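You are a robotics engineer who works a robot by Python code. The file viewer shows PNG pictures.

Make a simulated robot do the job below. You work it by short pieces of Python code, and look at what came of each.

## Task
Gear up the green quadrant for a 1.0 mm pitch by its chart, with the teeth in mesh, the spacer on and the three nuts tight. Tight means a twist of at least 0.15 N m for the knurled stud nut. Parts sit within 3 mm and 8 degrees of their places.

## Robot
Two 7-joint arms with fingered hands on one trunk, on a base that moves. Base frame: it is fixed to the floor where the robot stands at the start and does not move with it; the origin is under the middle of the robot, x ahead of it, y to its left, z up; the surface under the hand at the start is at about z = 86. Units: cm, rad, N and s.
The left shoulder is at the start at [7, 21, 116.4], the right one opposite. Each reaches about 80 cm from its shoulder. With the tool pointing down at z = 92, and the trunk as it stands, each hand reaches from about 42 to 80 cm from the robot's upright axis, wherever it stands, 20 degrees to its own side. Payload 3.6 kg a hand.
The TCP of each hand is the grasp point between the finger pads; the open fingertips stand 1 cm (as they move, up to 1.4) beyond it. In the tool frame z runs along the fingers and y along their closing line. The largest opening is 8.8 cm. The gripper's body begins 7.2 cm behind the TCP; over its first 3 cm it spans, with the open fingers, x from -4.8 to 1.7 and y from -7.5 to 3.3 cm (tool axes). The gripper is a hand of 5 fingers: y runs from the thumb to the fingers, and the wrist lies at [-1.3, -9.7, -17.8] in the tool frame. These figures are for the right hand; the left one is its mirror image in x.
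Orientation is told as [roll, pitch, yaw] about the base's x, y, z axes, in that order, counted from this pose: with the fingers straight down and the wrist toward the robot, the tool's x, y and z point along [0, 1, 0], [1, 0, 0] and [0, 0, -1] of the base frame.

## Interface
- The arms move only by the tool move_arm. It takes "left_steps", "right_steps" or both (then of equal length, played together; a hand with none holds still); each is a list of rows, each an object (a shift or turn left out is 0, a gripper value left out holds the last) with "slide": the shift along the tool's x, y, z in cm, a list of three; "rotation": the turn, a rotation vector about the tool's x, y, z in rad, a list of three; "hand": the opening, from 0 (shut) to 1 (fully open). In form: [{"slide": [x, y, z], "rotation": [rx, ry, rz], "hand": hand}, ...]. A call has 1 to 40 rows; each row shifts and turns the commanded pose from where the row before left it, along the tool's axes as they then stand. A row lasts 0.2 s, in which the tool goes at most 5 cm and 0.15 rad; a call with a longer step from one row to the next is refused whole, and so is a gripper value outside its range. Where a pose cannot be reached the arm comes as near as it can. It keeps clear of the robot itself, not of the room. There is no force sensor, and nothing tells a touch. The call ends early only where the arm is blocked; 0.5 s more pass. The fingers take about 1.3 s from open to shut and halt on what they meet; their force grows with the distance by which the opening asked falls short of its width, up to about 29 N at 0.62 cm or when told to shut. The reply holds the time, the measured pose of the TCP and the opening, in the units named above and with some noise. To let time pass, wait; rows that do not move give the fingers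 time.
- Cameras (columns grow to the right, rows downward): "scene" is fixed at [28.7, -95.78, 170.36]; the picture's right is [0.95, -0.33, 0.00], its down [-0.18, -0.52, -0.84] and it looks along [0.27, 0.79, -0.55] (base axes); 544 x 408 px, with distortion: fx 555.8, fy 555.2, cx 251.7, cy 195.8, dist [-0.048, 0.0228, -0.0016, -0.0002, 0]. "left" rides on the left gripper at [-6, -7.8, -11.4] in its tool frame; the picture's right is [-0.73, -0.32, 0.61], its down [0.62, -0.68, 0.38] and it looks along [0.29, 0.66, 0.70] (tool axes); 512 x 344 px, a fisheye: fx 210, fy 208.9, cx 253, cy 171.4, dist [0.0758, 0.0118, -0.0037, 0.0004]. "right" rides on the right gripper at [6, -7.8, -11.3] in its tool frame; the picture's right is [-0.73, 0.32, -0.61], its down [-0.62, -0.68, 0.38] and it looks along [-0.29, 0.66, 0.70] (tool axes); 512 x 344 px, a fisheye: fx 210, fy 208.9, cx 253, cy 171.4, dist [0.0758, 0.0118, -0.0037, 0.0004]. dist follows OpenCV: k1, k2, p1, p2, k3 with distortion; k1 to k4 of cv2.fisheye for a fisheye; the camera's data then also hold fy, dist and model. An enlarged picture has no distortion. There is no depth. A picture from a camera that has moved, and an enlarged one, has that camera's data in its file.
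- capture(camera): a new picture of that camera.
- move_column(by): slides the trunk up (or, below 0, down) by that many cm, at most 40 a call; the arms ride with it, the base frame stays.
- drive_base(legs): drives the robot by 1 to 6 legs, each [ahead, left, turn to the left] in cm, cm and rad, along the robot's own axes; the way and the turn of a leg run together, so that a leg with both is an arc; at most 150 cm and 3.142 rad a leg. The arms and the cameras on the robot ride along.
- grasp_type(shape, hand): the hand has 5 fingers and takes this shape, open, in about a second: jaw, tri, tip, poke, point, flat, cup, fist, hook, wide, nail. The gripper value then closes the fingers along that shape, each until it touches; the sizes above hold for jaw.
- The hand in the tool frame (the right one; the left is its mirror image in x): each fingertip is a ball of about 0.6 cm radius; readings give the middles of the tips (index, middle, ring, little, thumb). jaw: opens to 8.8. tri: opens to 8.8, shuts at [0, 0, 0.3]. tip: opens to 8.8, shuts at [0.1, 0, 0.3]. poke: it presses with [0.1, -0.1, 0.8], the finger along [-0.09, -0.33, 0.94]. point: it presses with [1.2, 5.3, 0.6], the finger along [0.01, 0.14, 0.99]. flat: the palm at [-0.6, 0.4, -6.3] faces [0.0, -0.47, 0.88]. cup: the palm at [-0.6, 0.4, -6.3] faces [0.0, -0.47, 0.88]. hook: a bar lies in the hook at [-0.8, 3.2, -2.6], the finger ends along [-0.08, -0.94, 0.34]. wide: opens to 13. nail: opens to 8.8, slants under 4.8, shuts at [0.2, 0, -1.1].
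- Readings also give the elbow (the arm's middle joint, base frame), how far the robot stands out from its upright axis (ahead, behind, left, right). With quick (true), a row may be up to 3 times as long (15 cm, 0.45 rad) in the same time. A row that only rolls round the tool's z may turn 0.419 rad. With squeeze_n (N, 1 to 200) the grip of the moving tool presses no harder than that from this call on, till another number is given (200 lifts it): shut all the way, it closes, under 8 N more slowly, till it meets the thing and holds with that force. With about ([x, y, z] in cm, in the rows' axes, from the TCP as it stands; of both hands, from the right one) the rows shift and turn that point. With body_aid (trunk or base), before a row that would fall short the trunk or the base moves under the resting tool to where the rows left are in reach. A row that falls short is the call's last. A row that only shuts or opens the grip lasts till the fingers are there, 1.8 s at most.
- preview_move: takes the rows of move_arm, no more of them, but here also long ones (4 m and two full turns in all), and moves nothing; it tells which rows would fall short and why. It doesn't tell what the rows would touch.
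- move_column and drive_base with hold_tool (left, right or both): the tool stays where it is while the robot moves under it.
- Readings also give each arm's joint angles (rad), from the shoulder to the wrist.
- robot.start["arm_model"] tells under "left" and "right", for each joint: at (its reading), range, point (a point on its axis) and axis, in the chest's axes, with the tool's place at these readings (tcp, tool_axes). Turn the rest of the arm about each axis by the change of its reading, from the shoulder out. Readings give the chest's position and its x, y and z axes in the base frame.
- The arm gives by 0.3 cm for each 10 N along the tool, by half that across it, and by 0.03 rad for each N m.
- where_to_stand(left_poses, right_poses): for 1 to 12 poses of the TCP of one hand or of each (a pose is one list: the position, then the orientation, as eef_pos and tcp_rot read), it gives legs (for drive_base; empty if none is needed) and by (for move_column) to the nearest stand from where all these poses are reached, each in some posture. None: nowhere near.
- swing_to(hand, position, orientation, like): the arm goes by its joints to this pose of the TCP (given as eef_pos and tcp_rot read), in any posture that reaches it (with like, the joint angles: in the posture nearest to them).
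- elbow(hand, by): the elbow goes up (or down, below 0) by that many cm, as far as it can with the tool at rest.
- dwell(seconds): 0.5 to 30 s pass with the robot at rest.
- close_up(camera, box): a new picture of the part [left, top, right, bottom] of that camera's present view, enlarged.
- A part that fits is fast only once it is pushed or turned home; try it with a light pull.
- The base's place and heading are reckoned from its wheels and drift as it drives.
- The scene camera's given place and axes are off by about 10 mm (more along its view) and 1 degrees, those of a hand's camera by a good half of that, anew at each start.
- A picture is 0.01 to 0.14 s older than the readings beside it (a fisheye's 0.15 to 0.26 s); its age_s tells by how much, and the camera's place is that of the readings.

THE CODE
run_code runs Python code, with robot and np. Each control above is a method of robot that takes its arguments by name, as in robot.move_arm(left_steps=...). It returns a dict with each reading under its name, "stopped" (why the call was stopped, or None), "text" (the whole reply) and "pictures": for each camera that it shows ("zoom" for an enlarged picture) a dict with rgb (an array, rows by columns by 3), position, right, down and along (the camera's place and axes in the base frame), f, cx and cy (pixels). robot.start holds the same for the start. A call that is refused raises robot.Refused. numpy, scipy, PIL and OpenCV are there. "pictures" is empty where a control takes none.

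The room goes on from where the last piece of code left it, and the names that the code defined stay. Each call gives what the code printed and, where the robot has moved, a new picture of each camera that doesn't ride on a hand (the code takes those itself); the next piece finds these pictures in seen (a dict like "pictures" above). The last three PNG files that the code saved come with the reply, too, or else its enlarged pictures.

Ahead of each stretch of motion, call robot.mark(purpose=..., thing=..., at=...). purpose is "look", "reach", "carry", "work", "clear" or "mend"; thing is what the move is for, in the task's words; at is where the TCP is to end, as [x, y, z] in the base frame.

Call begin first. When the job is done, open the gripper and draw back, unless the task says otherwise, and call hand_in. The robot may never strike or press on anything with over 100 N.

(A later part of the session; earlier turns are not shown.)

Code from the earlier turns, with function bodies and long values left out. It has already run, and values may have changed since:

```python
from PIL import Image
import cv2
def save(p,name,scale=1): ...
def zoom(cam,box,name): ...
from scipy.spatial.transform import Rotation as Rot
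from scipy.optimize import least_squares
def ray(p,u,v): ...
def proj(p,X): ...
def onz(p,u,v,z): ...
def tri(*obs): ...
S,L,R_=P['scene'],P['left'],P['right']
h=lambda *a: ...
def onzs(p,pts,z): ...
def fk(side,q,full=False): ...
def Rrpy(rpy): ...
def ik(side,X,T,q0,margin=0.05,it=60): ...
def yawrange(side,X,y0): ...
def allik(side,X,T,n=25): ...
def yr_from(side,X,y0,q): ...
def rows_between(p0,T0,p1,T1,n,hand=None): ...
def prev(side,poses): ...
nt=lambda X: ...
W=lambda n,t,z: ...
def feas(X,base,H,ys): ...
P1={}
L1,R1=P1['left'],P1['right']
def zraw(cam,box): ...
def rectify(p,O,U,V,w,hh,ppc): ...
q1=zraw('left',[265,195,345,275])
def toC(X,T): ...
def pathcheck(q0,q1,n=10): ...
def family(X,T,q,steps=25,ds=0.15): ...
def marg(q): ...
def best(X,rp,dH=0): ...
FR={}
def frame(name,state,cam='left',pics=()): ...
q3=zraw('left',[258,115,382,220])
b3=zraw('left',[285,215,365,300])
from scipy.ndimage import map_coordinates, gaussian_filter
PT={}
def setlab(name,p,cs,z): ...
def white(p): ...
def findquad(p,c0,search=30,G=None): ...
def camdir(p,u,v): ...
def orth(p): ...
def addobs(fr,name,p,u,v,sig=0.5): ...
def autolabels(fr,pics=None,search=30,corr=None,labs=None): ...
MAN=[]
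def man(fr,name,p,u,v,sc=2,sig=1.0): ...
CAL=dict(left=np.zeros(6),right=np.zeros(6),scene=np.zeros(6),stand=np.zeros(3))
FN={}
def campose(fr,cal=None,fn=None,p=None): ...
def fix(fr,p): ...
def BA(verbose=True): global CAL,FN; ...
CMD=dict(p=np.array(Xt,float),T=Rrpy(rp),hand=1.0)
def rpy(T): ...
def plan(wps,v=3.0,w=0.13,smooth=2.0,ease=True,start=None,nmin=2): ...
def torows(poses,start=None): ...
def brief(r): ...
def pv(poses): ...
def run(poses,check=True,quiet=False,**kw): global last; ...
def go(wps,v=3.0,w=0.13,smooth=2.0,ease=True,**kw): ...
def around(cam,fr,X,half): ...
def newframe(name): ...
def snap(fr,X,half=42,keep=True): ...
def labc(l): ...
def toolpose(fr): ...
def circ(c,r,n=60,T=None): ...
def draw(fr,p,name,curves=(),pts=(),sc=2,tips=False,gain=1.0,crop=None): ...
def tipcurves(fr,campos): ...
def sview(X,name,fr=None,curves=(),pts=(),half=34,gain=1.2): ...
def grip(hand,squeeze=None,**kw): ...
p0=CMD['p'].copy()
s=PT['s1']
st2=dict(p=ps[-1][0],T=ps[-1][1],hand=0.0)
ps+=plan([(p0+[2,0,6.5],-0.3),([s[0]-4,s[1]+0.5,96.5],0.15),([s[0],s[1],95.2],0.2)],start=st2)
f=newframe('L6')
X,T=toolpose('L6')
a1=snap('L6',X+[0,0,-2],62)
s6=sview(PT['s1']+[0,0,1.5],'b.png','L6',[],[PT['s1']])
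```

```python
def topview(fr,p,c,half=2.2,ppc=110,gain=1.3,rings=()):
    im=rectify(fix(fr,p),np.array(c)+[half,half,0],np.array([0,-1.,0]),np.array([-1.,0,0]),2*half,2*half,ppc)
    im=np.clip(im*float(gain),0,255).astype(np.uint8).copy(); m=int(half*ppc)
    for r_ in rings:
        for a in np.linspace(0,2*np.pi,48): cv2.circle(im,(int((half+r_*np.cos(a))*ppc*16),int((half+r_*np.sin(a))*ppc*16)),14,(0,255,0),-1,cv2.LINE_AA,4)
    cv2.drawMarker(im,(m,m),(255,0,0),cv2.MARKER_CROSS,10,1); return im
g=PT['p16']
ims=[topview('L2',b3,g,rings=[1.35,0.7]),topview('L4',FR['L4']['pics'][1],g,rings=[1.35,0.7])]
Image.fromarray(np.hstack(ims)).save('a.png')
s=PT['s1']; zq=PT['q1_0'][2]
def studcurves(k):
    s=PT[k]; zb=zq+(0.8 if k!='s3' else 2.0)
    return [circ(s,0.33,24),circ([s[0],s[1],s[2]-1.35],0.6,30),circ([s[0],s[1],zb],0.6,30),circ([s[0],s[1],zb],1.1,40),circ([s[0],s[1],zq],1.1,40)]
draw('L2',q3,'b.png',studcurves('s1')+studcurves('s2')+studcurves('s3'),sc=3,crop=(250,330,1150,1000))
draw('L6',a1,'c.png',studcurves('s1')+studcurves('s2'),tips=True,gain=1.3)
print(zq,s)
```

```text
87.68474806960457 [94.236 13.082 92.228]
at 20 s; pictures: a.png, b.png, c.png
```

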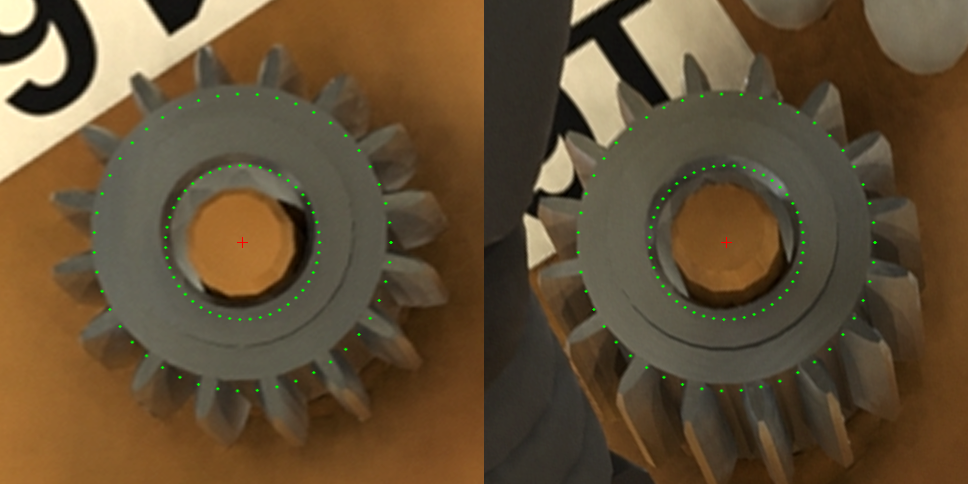

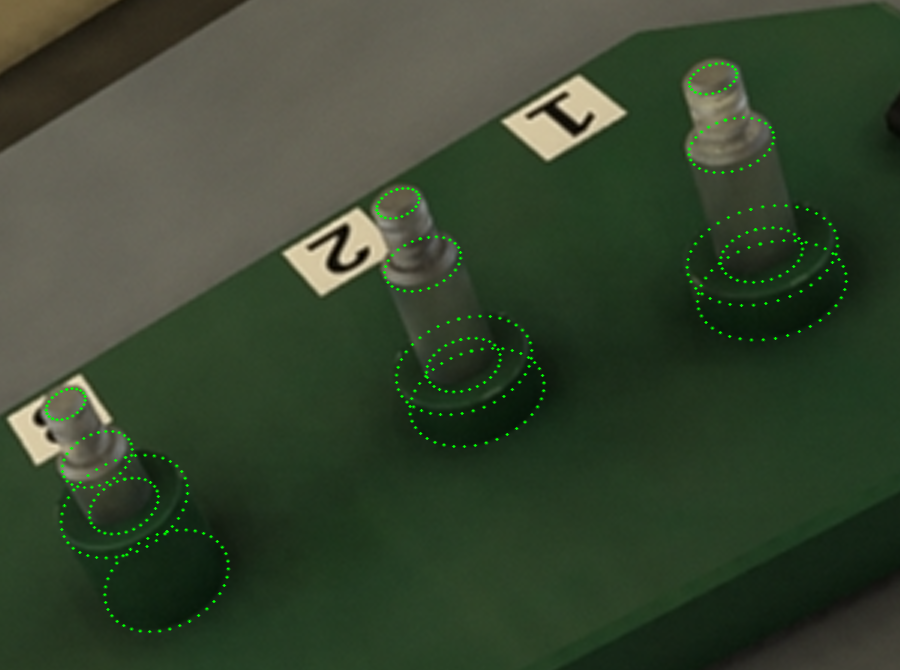

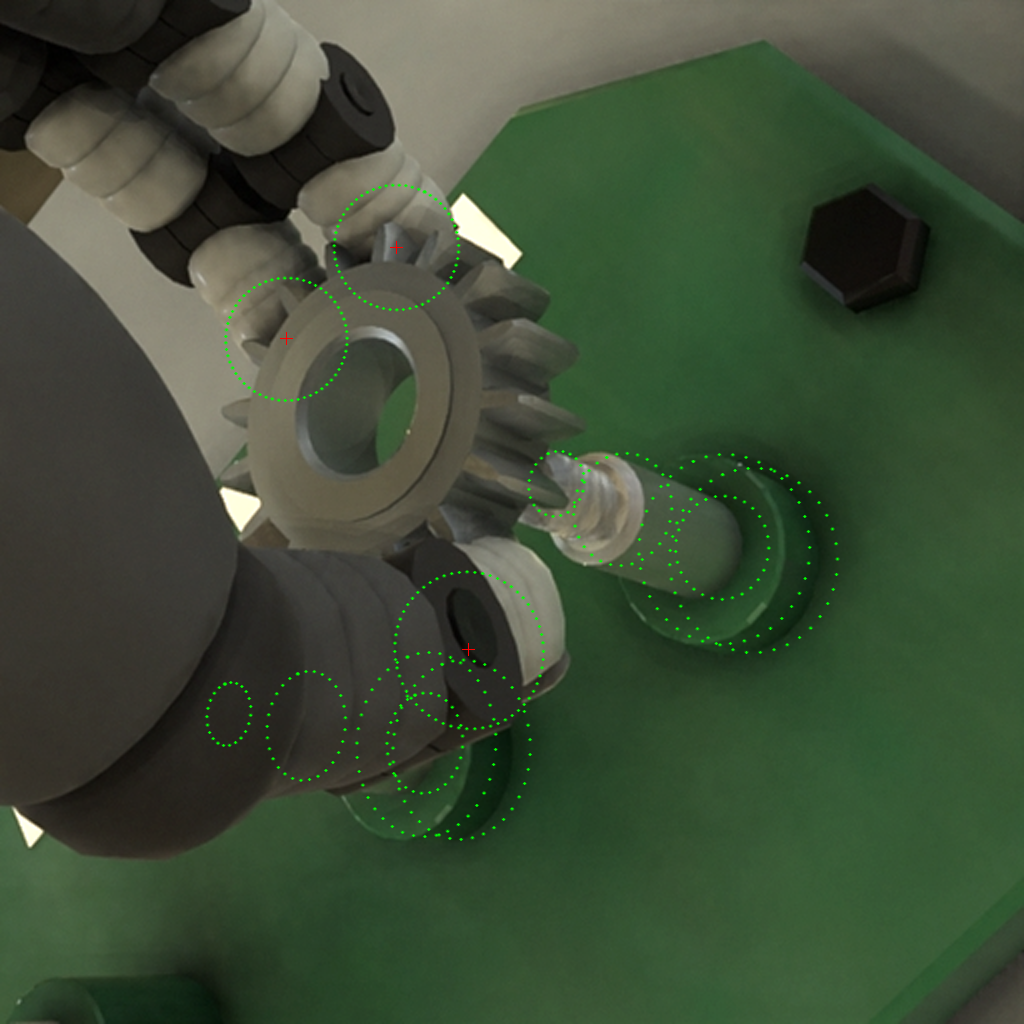

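```python
pc=fix('L6',a1)
for n in ['q1_0','q1_1','q2_2','q3_2']: print(n,(proj(pc,PT[n])+.5)*2-.5)
a2=snap('L6',PT['s3']+[-1,1.5,-2.5],45); a3=snap('L6',PT['s1']+[0,-4.5,-4.5],42)
draw('L6',a2,'a.png',[],[PT['s3']],gain=1.5);draw('L6',a3,'b.png',gain=2.2)
im=np.hstack([draw('L1',q1,None,sc=6,gain=2.5,crop=(1540,420,1940,820)),draw('L2',q3,None,sc=6,gain=2.5,crop=(2180,670,2580,1070)),draw('L2',q3,None,sc=6,gain=2.5,crop=(110,1890,510,2290))]);Image.fromarray(im).save('c.png')
```

```text
q1_0 [477.729 191.818]
q1_1 [537.77  252.149]
q2_2 [277.53  565.017]
q3_2 [ 44.796 844.742]
at 20 s; pictures: a.png, b.png, c.png
```

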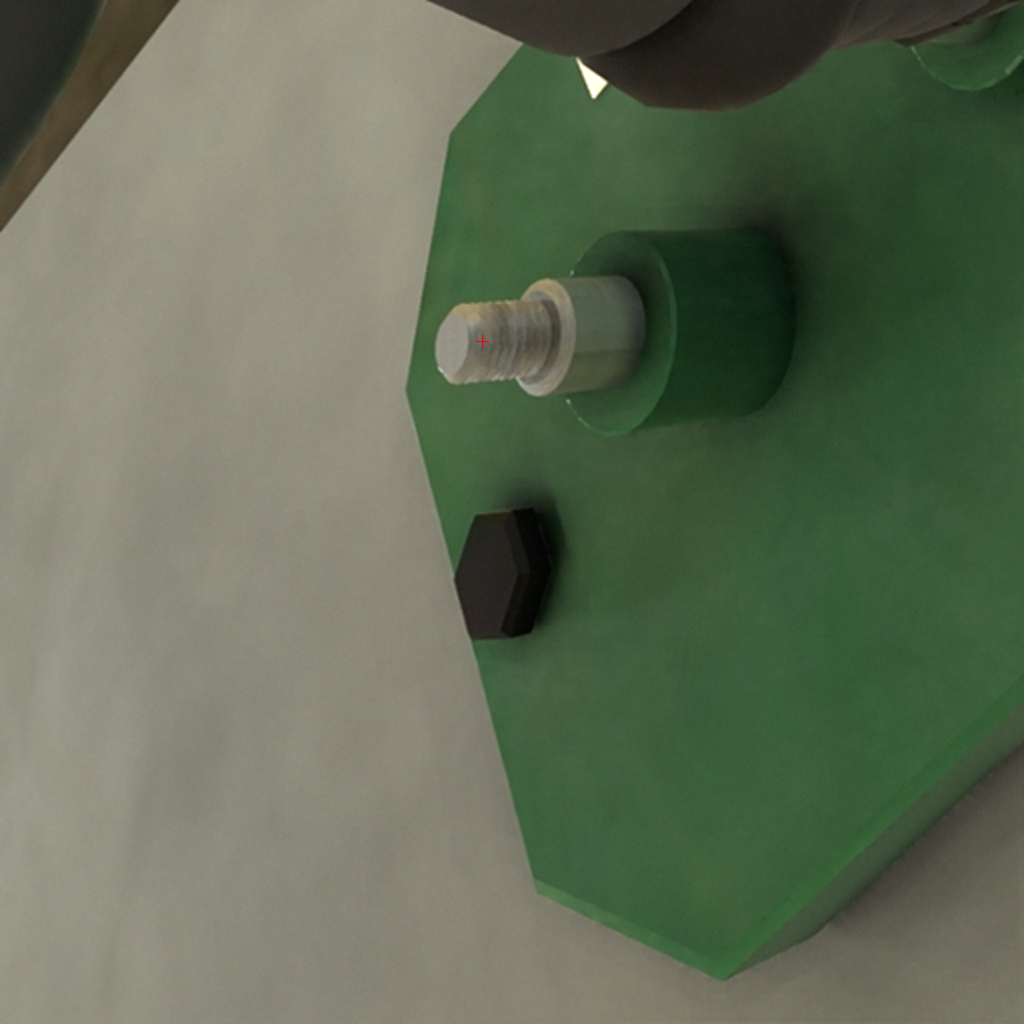

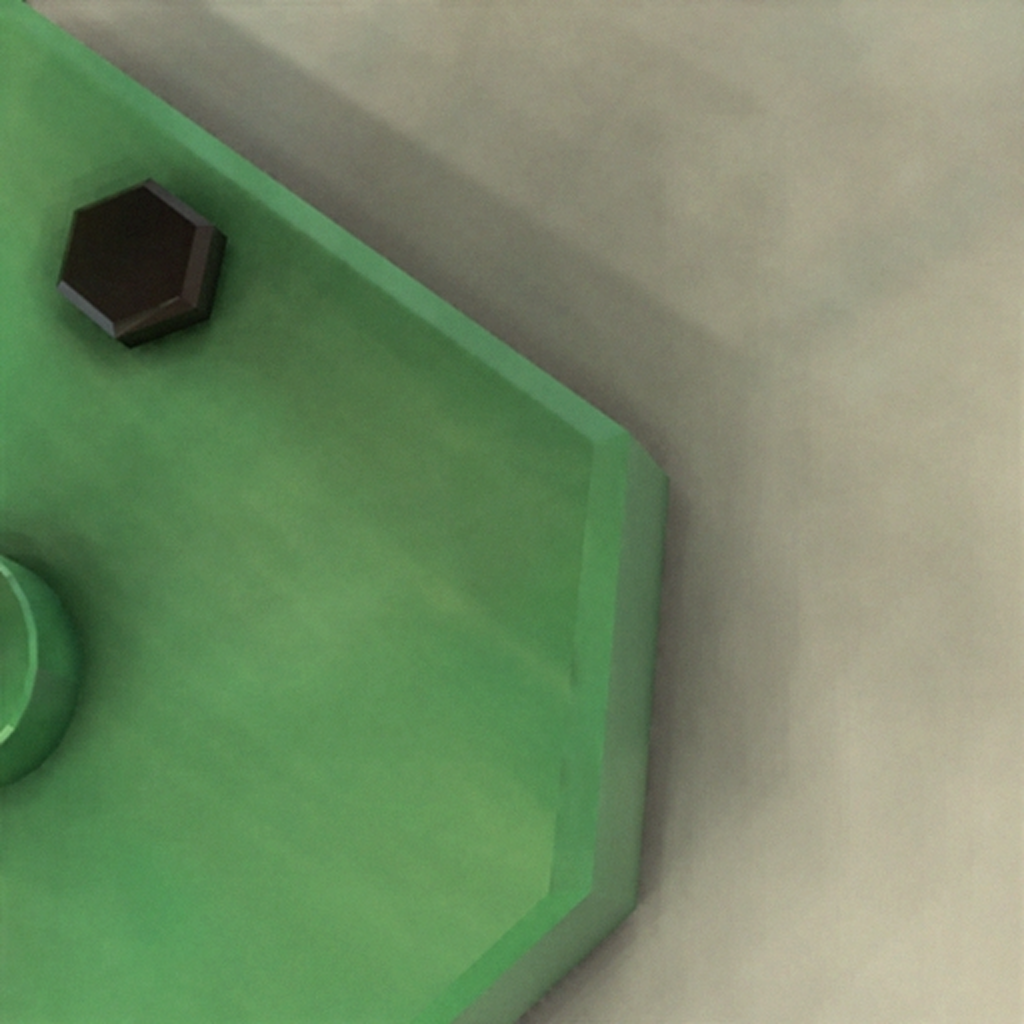

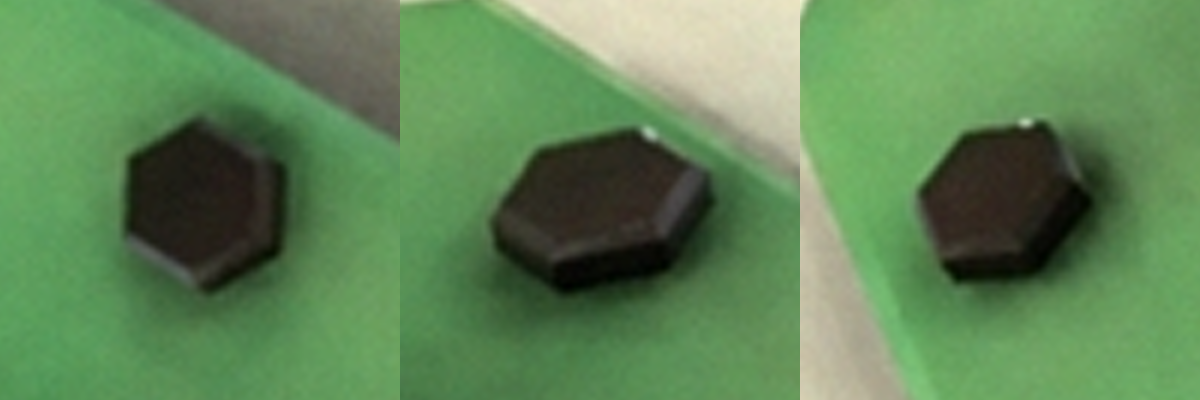

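```python
def newpt(n,fr,p,u,v,z,sc=2):
    if n not in PT: PT[n]=onz(fix(fr,p),(u+.5)/sc-.5,(v+.5)/sc-.5,z)
for n,c in [('k1',(129,253)),('ca',(630,434)),('cb',(592,893))]: newpt(n,'L6',a3,*c,88); man('L6',n,a3,*c,sig=1.2)
for n,c in [('k3',(485,575)),('s3',(453,347)),('cd',(724,980)),('ce',(537,892)),('cf',(406,390)),('cg',(451,133)),('q3_2',(594,100))]: newpt(n,'L6',a2,*c,88); man('L6',n,a2,*c,sig=1.2)
for n,c in [('q1_0',(465,194)),('q1_1',(523,254)),('q3_2',(31,848)),('cc',(765,41))]: newpt(n,'L6',a1,*c,87.6); man('L6',n,a1,*c,sig=0.7)
man('L1','k1',q1,1733,616,sc=6,sig=.7);man('L2','k1',q3,2376,857,sc=6,sig=.7);man('L2','k3',q3,293,2080,sc=6,sig=.7)
for n,c in [('ca',(970,354)),('cb',(914,475)),('cc',(755,222)),('cd',(219,830)),('ce',(97,817)),('cf',(30,652)),('cg',(80,548))]: man('L2',n,q3,*c,sig=1.2)
for n,c in [('cc',(513,112)),('cb',(749,390)),('cg',(97,652))]: man('L1',n,q1,*c,sig=1.5)
SP=0.08;SR=0.002
BA()
draw('L6',a1,'c.png',studcurves('s1')+studcurves('s2'),gain=1.3)
```

```text
L0 34 rms 0.21 max 0.6 [-0.02 -0.01 -0.  ] [ 0.1  0.6 -0.1]
L1 57 rms 0.36 max 2.2 [-0.08  0.07  0.03] [1.7 0.9 1.2]
L2 37 rms 0.27 max 0.9 [ 0.04  0.06 -0.  ] [ 0.4  0.1 -0.9]
L3 12 rms 0.24 max 0.5 [ 0.02 -0.06  0.08] [ 0.1 -0.7  1.1]
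L4 5 rms 0.14 max 0.3 [0.01 0.07 0.09] [-0.2  0.3 -0.2]
L5 5 rms 0.11 max 0.3 [ 0.03 -0.07 -0.1 ] [-0.6 -0.1 -0.9]
L6 14 rms 0.42 max 1.8 [-0.01 -0.05 -0.11] [-0.6 -0.6  0.1]
R0 9 rms 0.82 max 2.9 [0.02 0.01 0.02] [ 0.1 -0.6 -0.4]
R1 2 rms 0.39 max 0.6 [-0.02 -0.01 -0.01] [-0.5  0.7  0.8]
S 48 rms 0.32 max 1.3 [0. 0. 0.] [0. 0. 0.]
left [-0.083  0.042  0.651 -0.009 -0.006  0.005]
right [ 0.18  -0.091 -0.193  0.     0.001 -0.007]
scene [ 1.819  0.042 -1.795  0.007  0.018 -0.009]
stand [ 0.216 -0.478  0.002]
sd left [0.132 0.156 0.22  0.002 0.002 0.002]
b16_0 [77.324 19.635 87.104] [0.12 0.12 0.24]
ca [93.977  7.123 87.739] [0.14 0.13 0.27]
cb [90.9    8.97  87.596] [0.13 0.13 0.26]
cc [100.78   10.38   87.617] [0.17 0.14 0.29]
cd [84.322 24.532 87.72 ] [0.12 0.14 0.25]
ce [85.212 27.777 87.693] [0.12 0.14 0.26]
cf [91.104 30.527 87.708] [0.13 0.16 0.26]
cg [94.508 29.309 87.833] [0.13 0.16 0.26]
k1 [97.029 10.109 88.423] [0.13 0.13 0.26]
k3 [88.554 27.825 88.396] [0.12 0.13 0.25]
p16 [72.446 18.515 88.979] [0.12 0.12 0.25]
p20 [66.294 27.701 88.977] [0.13 0.15 0.25]
p24 [60.13  36.802 88.977] [0.14 0.16 0.25]
p32 [62.053 11.51  88.976] [0.14 0.14 0.25]
p36 [55.895 20.623 88.978] [0.14 0.15 0.25]
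p40 [49.786 29.753 88.976] [0.14 0.17 0.25]
q1_0 [100.86   15.449  87.898] [0.13 0.14 0.24]
s1 [94.152 13.123 92.45 ] [0.13 0.13 0.24]
s2 [93.285 17.827 92.452] [0.12 0.13 0.24]
s3 [90.674 23.226 92.453] [0.12 0.13 0.24]
d12 4.783337140020137 d23 5.997543748607193
at 20 s; pictures: c.png
```

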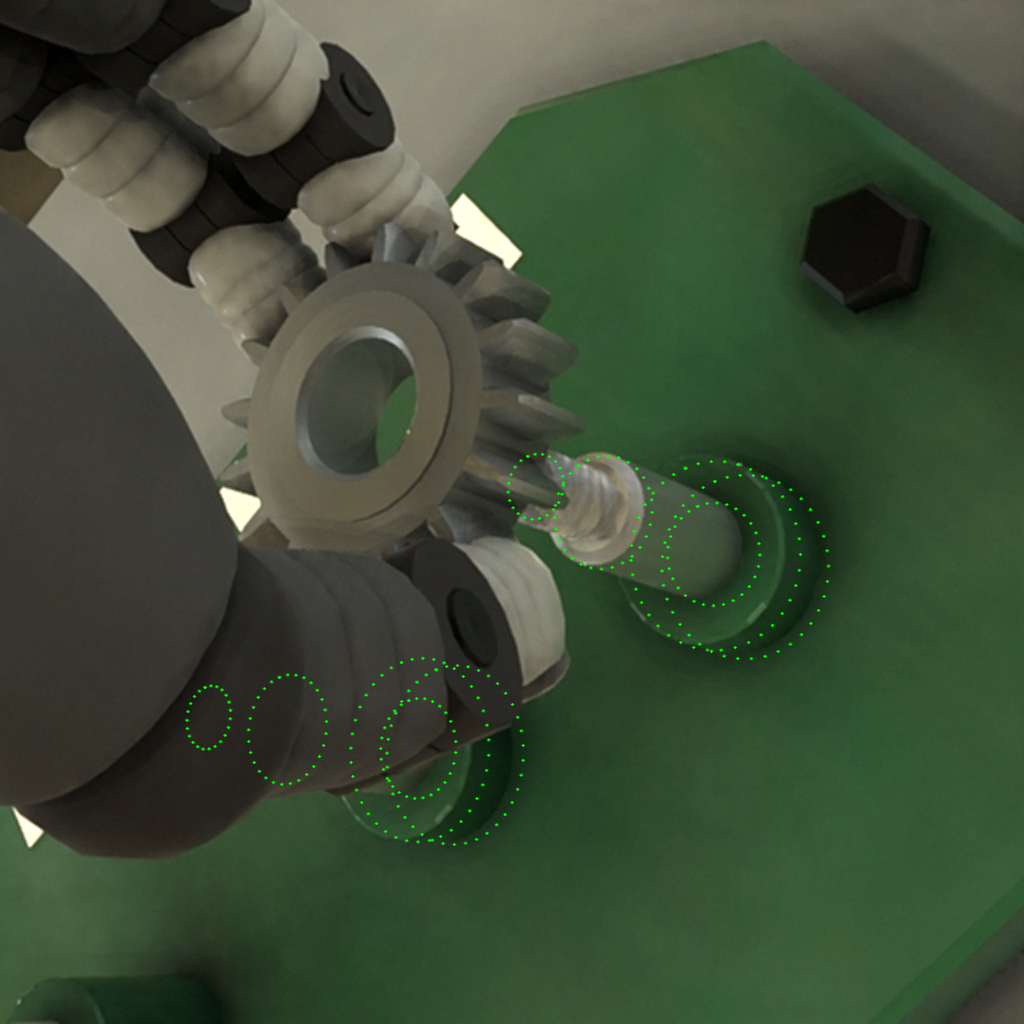

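```python
zq=PT['q1_0'][2]
def studcurves(k):
    s=PT[k]; zq=PT['q1_0'][2]; zb=zq+(1.0 if k!='s3' else 2.2)
    return [circ(s,0.33,24),circ([s[0],s[1],s[2]-1.3],0.6,30),circ([s[0],s[1],zb],0.6,30),circ([s[0],s[1],zb],1.05,40)]
def tiltR(t): return Rot.from_rotvec([t[0],t[1],0]).as_matrix()
def ringpts(x,r,dz,n=90):
    R=tiltR(x[3:5]); return circ(x[:3]+R[:,2]*dz,r,n,R)[:-1]
def fitrings(views,x0,pts=(),ws=(7,4,2.5,2),prior=(1,1,1,.2,.2),gmin=0.8):
    """views: (fr,pic,[(r,dz)...]); pts: (fr,pic,u,v,dz,sig) in 1x pixels"""
    x=np.array(x0,float); xp=x.copy()
    V=[(fix(fr,p),gaussian_filter(p['rgb'].astype(float).mean(2),0.7),rg) for fr,p,rg in views]
    PP=[(fix(fr,p),np.array([u,v]),dz,sg) for fr,p,u,v,dz,sg in pts]
    for w in ws:
        M=[]
        for pc,G,rg in V:
            for ring in rg:
                r_,dz=ring[:2]; pol=ring[2] if len(ring)>2 else 0
                q=proj(pc,ringpts(x,r_,dz)); t=np.roll(q,-1,0)-np.roll(q,1,0); n=np.stack([t[:,1],-t[:,0]],1); n/=np.linalg.norm(n,axis=1)[:,None]
                n*=np.sign((n*(q-q.mean(0))).sum(1))[:,None]
                ts=np.arange(-w,w+.01,.25); Q=q[:,None]+ts[None,:,None]*n[:,None]
                v=map_coordinates(G,[Q[...,1],Q[...,0]],order=3,mode='nearest'); g=np.diff(v,axis=1)*4; g=np.abs(g) if pol==0 else g*pol
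                j=g.argmax(1); gm=g.max(1); ok=(gm>gmin)&(j>0)&(j<g.shape[1]-1)
                M.append((pc,r_,dz,ok,q+(ts[j]+.125)[:,None]*n,n,np.minimum(1,gm/4)))
        def res(x):
            o=[((proj(pc,ringpts(x,r_,dz))-E)*n).sum(1)[ok]*wt[ok] for pc,r_,dz,ok,E,n,wt in M]
            o+=[(proj(pc,x[:3]+tiltR(x[3:5])[:,2]*dz)-uv)/sg for pc,uv,dz,sg in PP]
            return np.concatenate(o+[(x-xp)/prior*0.5])
        s=least_squares(res,x,loss='cauchy',f_scale=max(.5,w/4)); x=s.x
    e=res(x); print('fit',x.round(3),'inl',(np.abs(e)<0.7).sum(),'/',len(e))
    return x
def sc2(u,v,sc=2): return (u+.5)/sc-.5,(v+.5)/sc-.5
X0,_=tri((fix('L6',a1),*sc2(356,402)),(fix('S',s6),*sc2(566,357)));print(X0,_)
RG16=[(1.35,-0.05),(0.69,0),(1.0,0)]
x=fitrings([('L6',a1,RG16)],np.r_[X0,0.05,0.0],ws=(5,4,2.5,2))
draw('L6',a1,'a.png',[ringpts(x,r_,dz,50) for r_,dz in RG16]+[ringpts(x,0.62,-1.15,30)]+studcurves('s1'),gain=1.3,crop=(150,150,850,700))
draw('S',s6,'b.png',[ringpts(x,r_,dz,30) for r_,dz in RG16[:2]]+[ringpts(x,1.8,-1.15,40)],[PT['s1'],[*PT['s1'][:2],x[2]]],sc=4,gain=1.3,crop=(800,520,1500,1120))
print(x[:3]-PT['s1'],toolpose('L6')[0])
```

```text
[94.28 13.09 95.42] [0.01, 0.01]
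fit [94.36  13.169 95.325 -0.005  0.002] inl 124 / 191
[0.208 0.046 2.874] [94.143 13.156 95.035]
at 20 s; pictures: a.png, b.png
```

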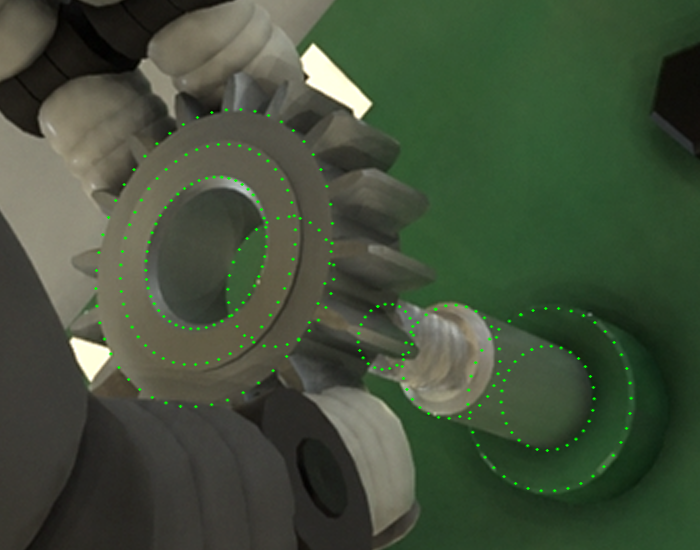

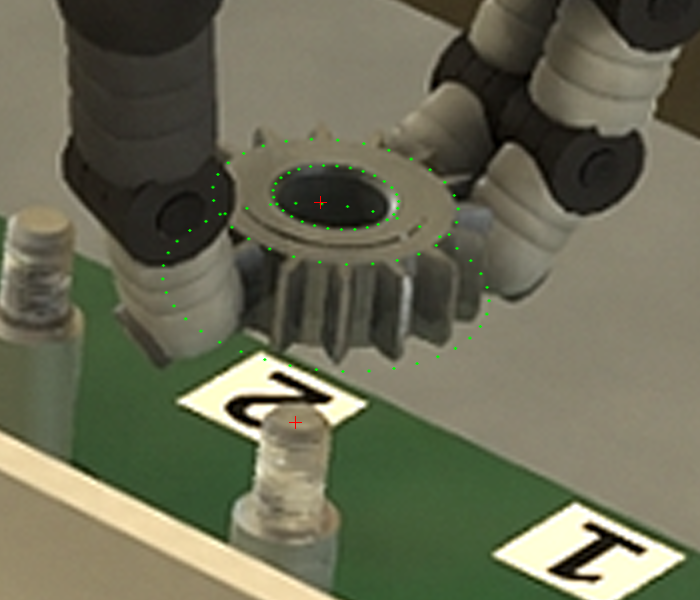

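```python
p=CMD['p']+[-0.17,-0.02,0]
r=go([([p[0],p[1],93.9],None),([p[0],p[1],89.85],None)],v=0.6,smooth=0.3)
f=newframe('L7')
a1=snap('L7',PT['s1']+[0,0,-2.3],62); a2=snap('L7',PT['k1'],40); a3=snap('L7',PT['s3']-[0,0,2],40)
g1=np.r_[PT['s1'][:2],zq+2.2,0,0]
draw('L7',a1,'a.png',[ringpts(g1,r_,dz,50) for r_,dz in RG16]+studcurves('s1')[:2],[PT['k1']],gain=1.3)
```

```text
t 22.3 stop None pos [94.04, 13.05, 89.88] err [-0.03 -0.01  0.03] rot [0.004, 0.005, 0.202] w 2.5 
 q [0.375, 0.56, -0.473, 1.264, 0.333, -0.85, 0.552] elb [55.8, 16.48, 114.09] chest [37.14, -19.7, 137.97] 
 tips [[-0.79, 1.73, 0.35], [0.69, 1.69, 0.31], [-0.13, -2.13, 0.23]]
at 22 s; pictures: scene, a.png
```

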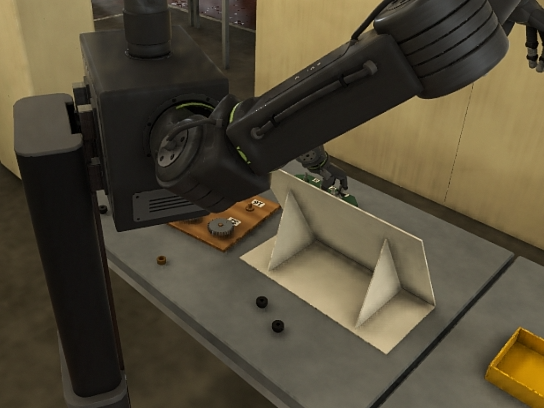

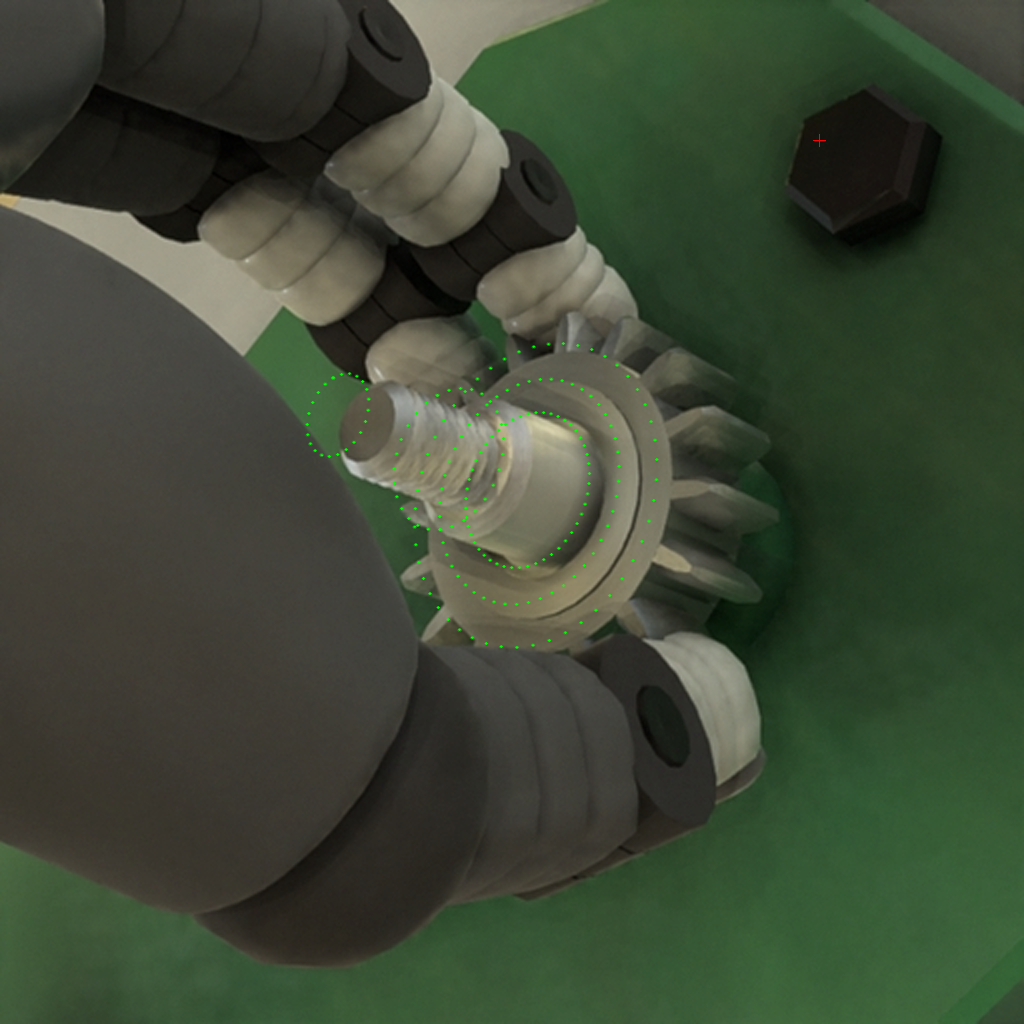

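```python
man('L7','s1',a1,366,422);man('L7','k1',a1,851,157)
SP=0.1
BA(False);print(FN['L7'],CAL['left'],PT['s1'],PT['q1_0'])
zq=PT['q1_0'][2]
x=fitrings([('L7',a1,RG16[:1]+RG16[2:])],np.r_[PT['s1'][:2],zq+2.5,0,0],ws=(8,5,2.5,2),prior=(.02,.02,1,.02,.02))
print('gear top over plate',x[2]-zq,'below tip',PT['s1'][2]-x[2])
draw('L7',a1,'a.png',[ringpts(x,r_,dz,50) for r_,dz in RG16]+studcurves('s1')[:2],[PT['k1']],gain=1.3,crop=(280,280,860,720))
draw('L7',a3,'b.png',studcurves('s3'),[PT['k3']],gain=1.3,sc=1)
```

```text
[ 0.116  0.097  0.114 -0.    -0.001  0.001] [-0.091  0.018  0.6   -0.007 -0.004  0.006] [94.158 13.011 92.461] [100.82   15.309  87.9  ]
fit [94.103 13.007 90.267  0.002 -0.006] inl 87 / 120
gear top over plate 2.3668165828361367 below tip 2.1933361532975653
at 22 s; pictures: a.png, b.png
```

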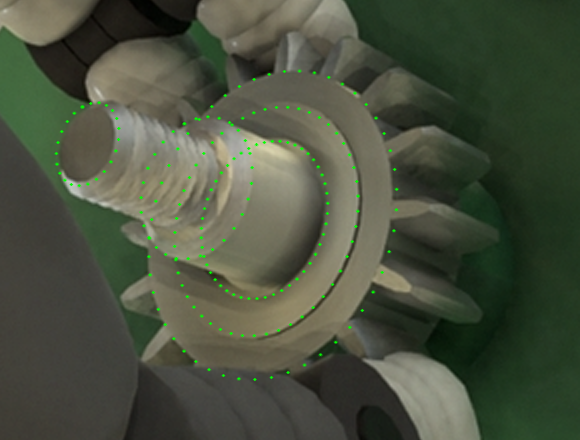

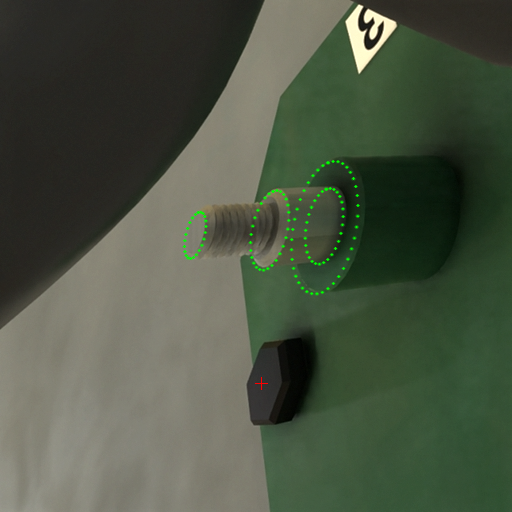

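```python
# chart geometry from the calibrated left camera
pc=fix('L1',L1); pc0=fix('L0',L)
ctl,_=tri((pc,*h(768,606)),(pc0,*h(607,22))); cbl=onz(pc,*h(694,514),86.2); ctr=onz(pc,*h(956,168),ctl[2]); print(ctl,_,cbl,ctr,nt(ctl),nt(cbl),nt(ctr))
cU=ctr-ctl;cV=cbl-ctl
cg=np.array([ctl+cU*a+cV*b for a in np.linspace(0,1,44) for b in np.linspace(0,1,30)]+[W(n,t,z) for t in (-35,-62) for n in np.arange(57,74,1.) for z in np.arange(87,109,1.) if z<87+(n-57)*3.3 and z<87+(76-n)*1.75])
SPH=[([-6,-7.8,-11.4],3.0),([-3,-8,-13],3.5),([1.3,-9.7,-17.8],5),([1,-5,-13],4.5),([1,-1,-9],4.2),([1,3,-6],3.2),([0,4.5,-2],1.9),([0,5,0],1.5),([0,-5,0],1),([0,-4.5,-4],1.8)]
def clearance(poses):
    m=(99,None)
    for i,(p,T,hd) in enumerate(poses):
        for k,(c,r_) in enumerate(SPH):
            d=np.linalg.norm(cg-(p+T@np.array(c)),axis=1).min()-r_
            if d<m[0]: m=(round(d,1),i,k)
    return m
def cont(ps): return dict(p=ps[-1][0],T=ps[-1][1],hand=ps[-1][2])
p=CMD['p'].copy(); g=PT['p32']
run([(p-[0,0,0.25],CMD['T'],0.0)],check=False,quiet=True)
robot.mark(purpose="clear",thing="16-tooth gear (A)",at=[p[0],p[1],95])
grip(0.52,quiet=True)
ps=plan([([p[0],p[1],95.5],None,0.56),([83,19.5,97],0.1,0.8),([70,17,96],-0.1,1.0),([g[0],g[1],92.8],-0.2,1.0)],smooth=2.0)
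print(clearance(ps),len(ps))
robot.mark(purpose="reach",thing="32-tooth gear (B)",at=[g[0],g[1],88.7])
r=run(ps)
f=newframe('L8'); save(f,'left.png',2)
```

```text
[ 67.43   2.69 112.44] [0.07, 0.07] [80.646  9.056 86.2  ] [ 85.077 -35.032 112.44 ] (61.9, -26.9) (76.5, -26.9) (61.3, -68.6)
(np.float64(5.3), 8, 0) 16
t 28.3 stop None pos [62.05, 11.31, 93.02] err [ 0.04 -0.17  0.22] rot [-0.002, 0.001, -0.196] w 8.19 
 q [-0.976, 0.92, 0.058, 2.229, 0.187, -0.545, 0.611] elb [29.99, 25.76, 125.22] chest [36.84, -19.64, 138.06] 
 tips [[-0.7, 4.89, 0.24], [0.7, 5.03, 0.37], [-0.05, -5.04, 0.19]]
at 28 s; pictures: scene, left.png
```

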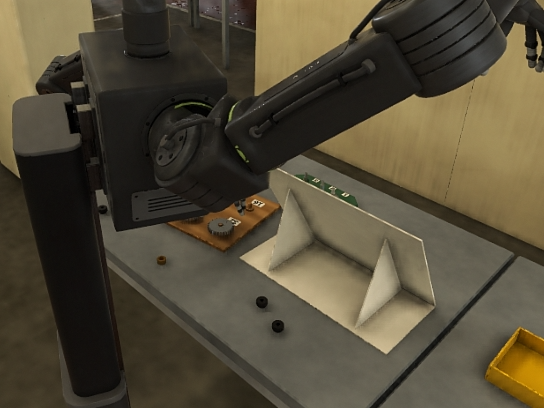

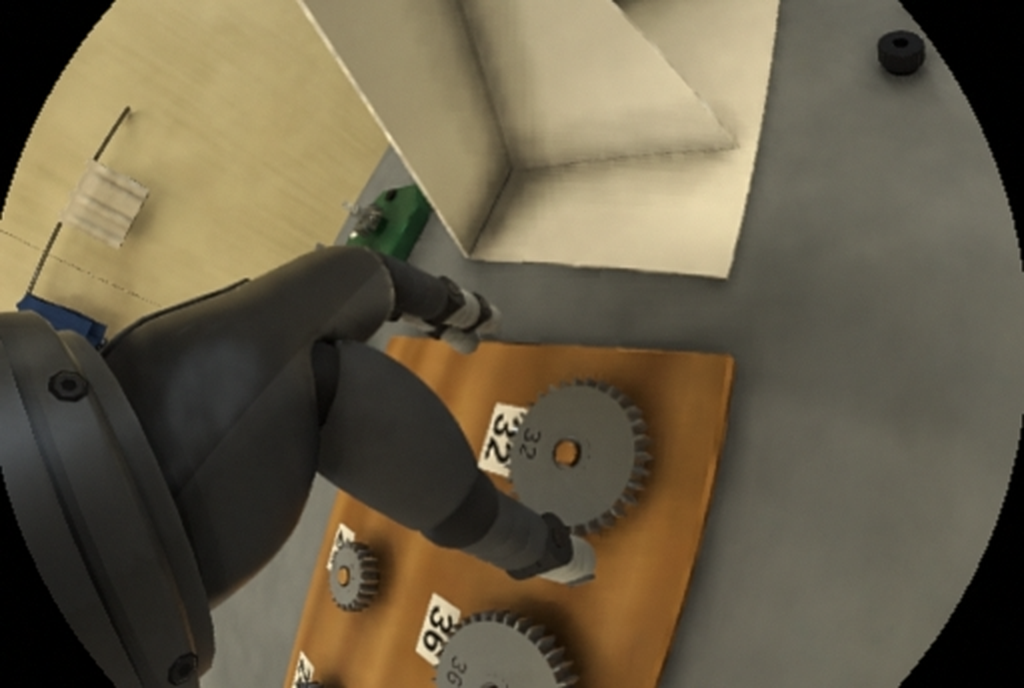

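```python
def pegcenter(fr,p,name,search=0.7):
    pc=fix(fr,p); c=PT[name]; ppc=60; hf=1.4
    im=rectify(pc,c+[hf,hf,0],np.array([0,-1.,0]),np.array([-1.,0,0]),2*hf,2*hf,ppc).astype(float)
    o=(im[...,0]-im[...,2])/(im[...,0]+im[...,2]+30); o=np.clip((o-0.15)/0.2,0,1)
    yy,xx=np.mgrid[-45:46,-45:46]; rr=np.hypot(xx,yy)/ppc; k=(rr<0.47)/(rr<0.47).sum()-((rr>0.5)&(rr<0.75))/((rr>0.5)&(rr<0.75)).sum()
    sc=cv2.filter2D(o,-1,k); m=int(hf*ppc); w=int(search*ppc); sub=sc[m-w:m+w,m-w:m+w]; j,i=np.unravel_index(sub.argmax(),sub.shape)
    X=c+[-(j-w)/ppc,-(i-w)/ppc,0]; return X,sub.max(),proj(pc,X)
def autopeg(fr,p,name):
    X,sc,uv=pegcenter(fr,p,name); print(name,'offset',(X-PT[name]).round(2),'score %.2f'%sc)
    if sc>0.45: MAN.append((fr,name,camdir(p,*uv),(0.04/np.linalg.norm(X-p['position']))))
a1=snap('L8',PT['p32'],62); a2=snap('L8',labc('b36'),45); a3=snap('L8',PT['p20'],35); a4=snap('L8',PT['s1']-[0,0,2],25)
print(autolabels('L8',search=25,corr=lambda p:fix('L8',p),labs=['b32','b36']))
autopeg('L8',a1,'p32');autopeg('L8',a3,'p20')
BA(False);print(FN['L8'],CAL['left'])
X,T=toolpose('L8');print('true tcp',X,'cmd',CMD['p'],'peg',PT['p32'])
zq=PT['q1_0'][2]
draw('L8',a1,'a.png',[circ(PT['p32'],2.95),circ(PT['p32'],0.7,30)],[PT['p32']],sc=1)
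g1=np.r_[PT['s1'][:2],zq+2.15,0,0]
draw('L8',a4,'b.png',[ringpts(g1,r_,dz,50) for r_,dz in RG16[:1]]+studcurves('s1')[:1],gain=1.5,sc=1)
```

```text
{'b32': 2, 'b36': 2}
p32 offset [-0.12  0.    0.  ] score 0.79
p20 offset [-0.08  0.03  0.  ] score 0.66
[ 0.084  0.013  0.028  0.     0.    -0.001] [-0.106  0.02   0.587 -0.007 -0.004  0.007]
true tcp [62.134 11.323 93.048] cmd [62.008 11.483 92.8  ] peg [61.982 11.505 89.029]
at 31 s; pictures: a.png, b.png
```

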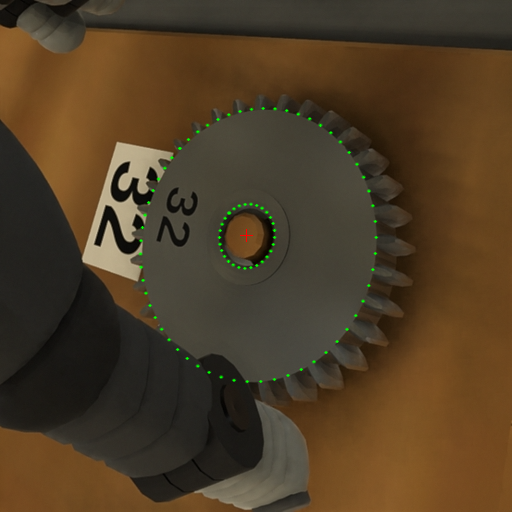

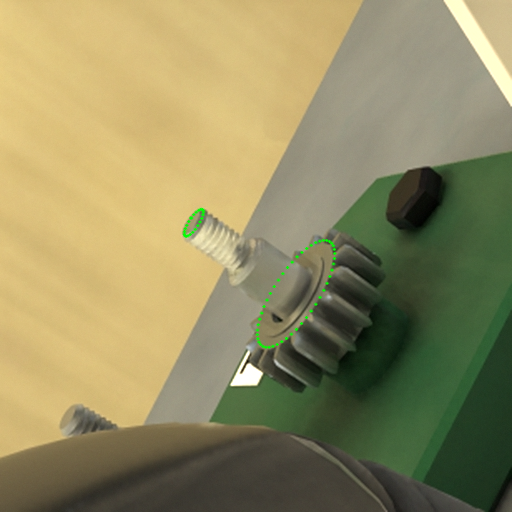

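```python
r=go([([61.76,11.64,88.58],None)],v=1.6)
r=grip(0.0,20)
newframe('L9'); a1=snap('L9',PT['p32'],66)
draw('L9',a1,'a.png',[circ(PT['p32'],2.95),circ(PT['p32'],0.7,30)],[PT['p32']],sc=1,tips=True)
s=sview(PT['p32'],'b.png',None,[],[PT['p32']])
```

```text
t 34.5 stop None pos [62.04, 11.73, 88.63] err [0.28 0.09 0.05] rot [-0.002, 0.001, -0.196] w 8.19 
 q [-0.862, 0.862, -0.063, 2.07, 0.155, -0.461, 0.569] elb [30.39, 24.35, 122.67] chest [36.81, -19.66, 138.06] 
 tips [[-0.7, 4.89, 0.24], [0.7, 5.03, 0.37], [-0.05, -5.04, 0.19]]
t 36.6 stop None pos [61.91, 11.72, 88.49] err [ 0.15  0.08 -0.09] rot [-0.002, 0.001, -0.194] w 6.32 
 q [-0.862, 0.862, -0.063, 2.068, 0.157, -0.457, 0.569] elb [30.39, 24.35, 122.67] chest [36.86, -19.6, 138.06] 
 tips [[-0.74, 3.47, 0.26], [0.66, 3.3, 0.37], [0.13, -3.67, 0.28]]
at 37 s; pictures: scene, a.png, b.png
```

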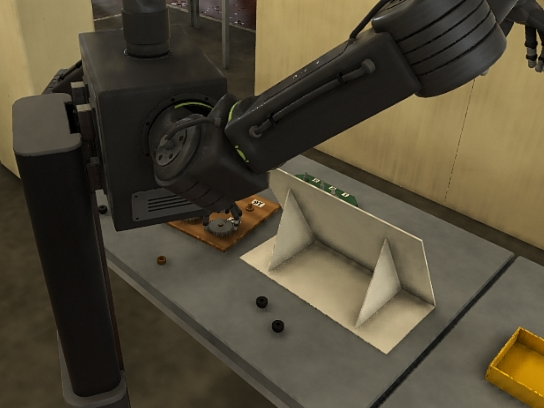

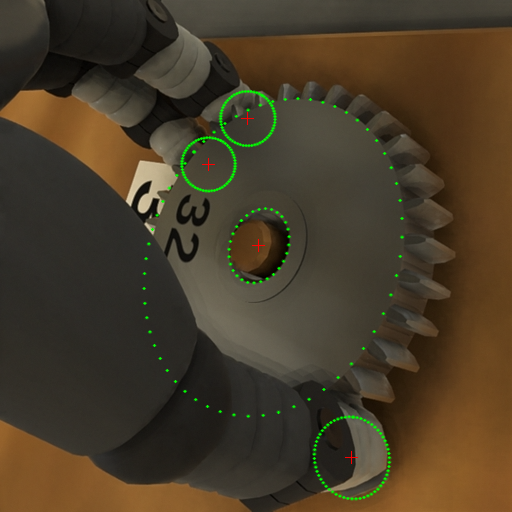

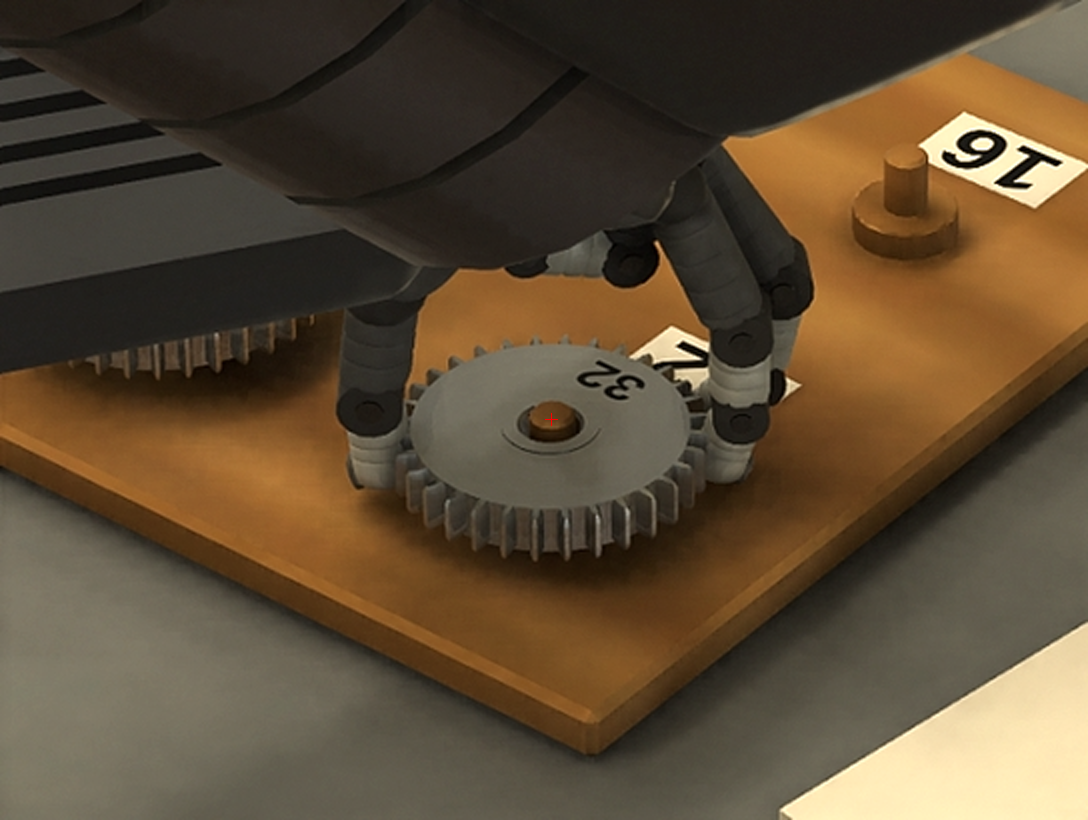

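```python
s=PT['s2']
robot.mark(purpose="carry",thing="32-tooth gear (B) to stud 2",at=[s[0],s[1],89.7])
p0=CMD['p'].copy()
ps=plan([(p0+[0,0,2.4],None)],v=0.9,ease=False)
ps+=plan([(p0+[1.5,1.5,5.5],-0.15),([72,18,96],0.0),([s[0]-6,s[1]+1,96.3],0.25),([s[0]-0.15,s[1],95.0],0.3)],start=cont(ps))
print(clearance(ps))
r=run(ps)
f=newframe('L10'); save(f,'left.png',2)
X,T=toolpose('L10')
a1=snap('L10',X+[0,0,0],62); a2=snap('L10',PT['s1']+[0,-1,-3],50); a3=snap('L10',PT['s3']+[-1,1.5,-2.5],45)
draw('L10',a2,'a.png',[],[PT['s1'],PT['k1']],gain=1.3)
s10=sview(PT['s2']+[0,0,1.5],'b.png',None,[],[PT['s2']])
```

```text
(np.float64(4.4), 10, 0)
t 40.6 stop None pos [93.2, 17.66, 94.96] err [ 0.1  -0.06 -0.04] rot [-0.001, -0.001, 0.297] w 6.02 
 q [0.33, 0.675, -0.38, 1.428, 0.384, -0.984, 0.606] elb [53.87, 19.75, 115.66] chest [37.1, -19.71, 138.15] 
 tips [[-0.63, 3.43, 0.39], [0.84, 3.2, 0.3], [0.13, -3.67, 0.28]]
at 41 s; pictures: scene, left.png, a.png, b.png
```

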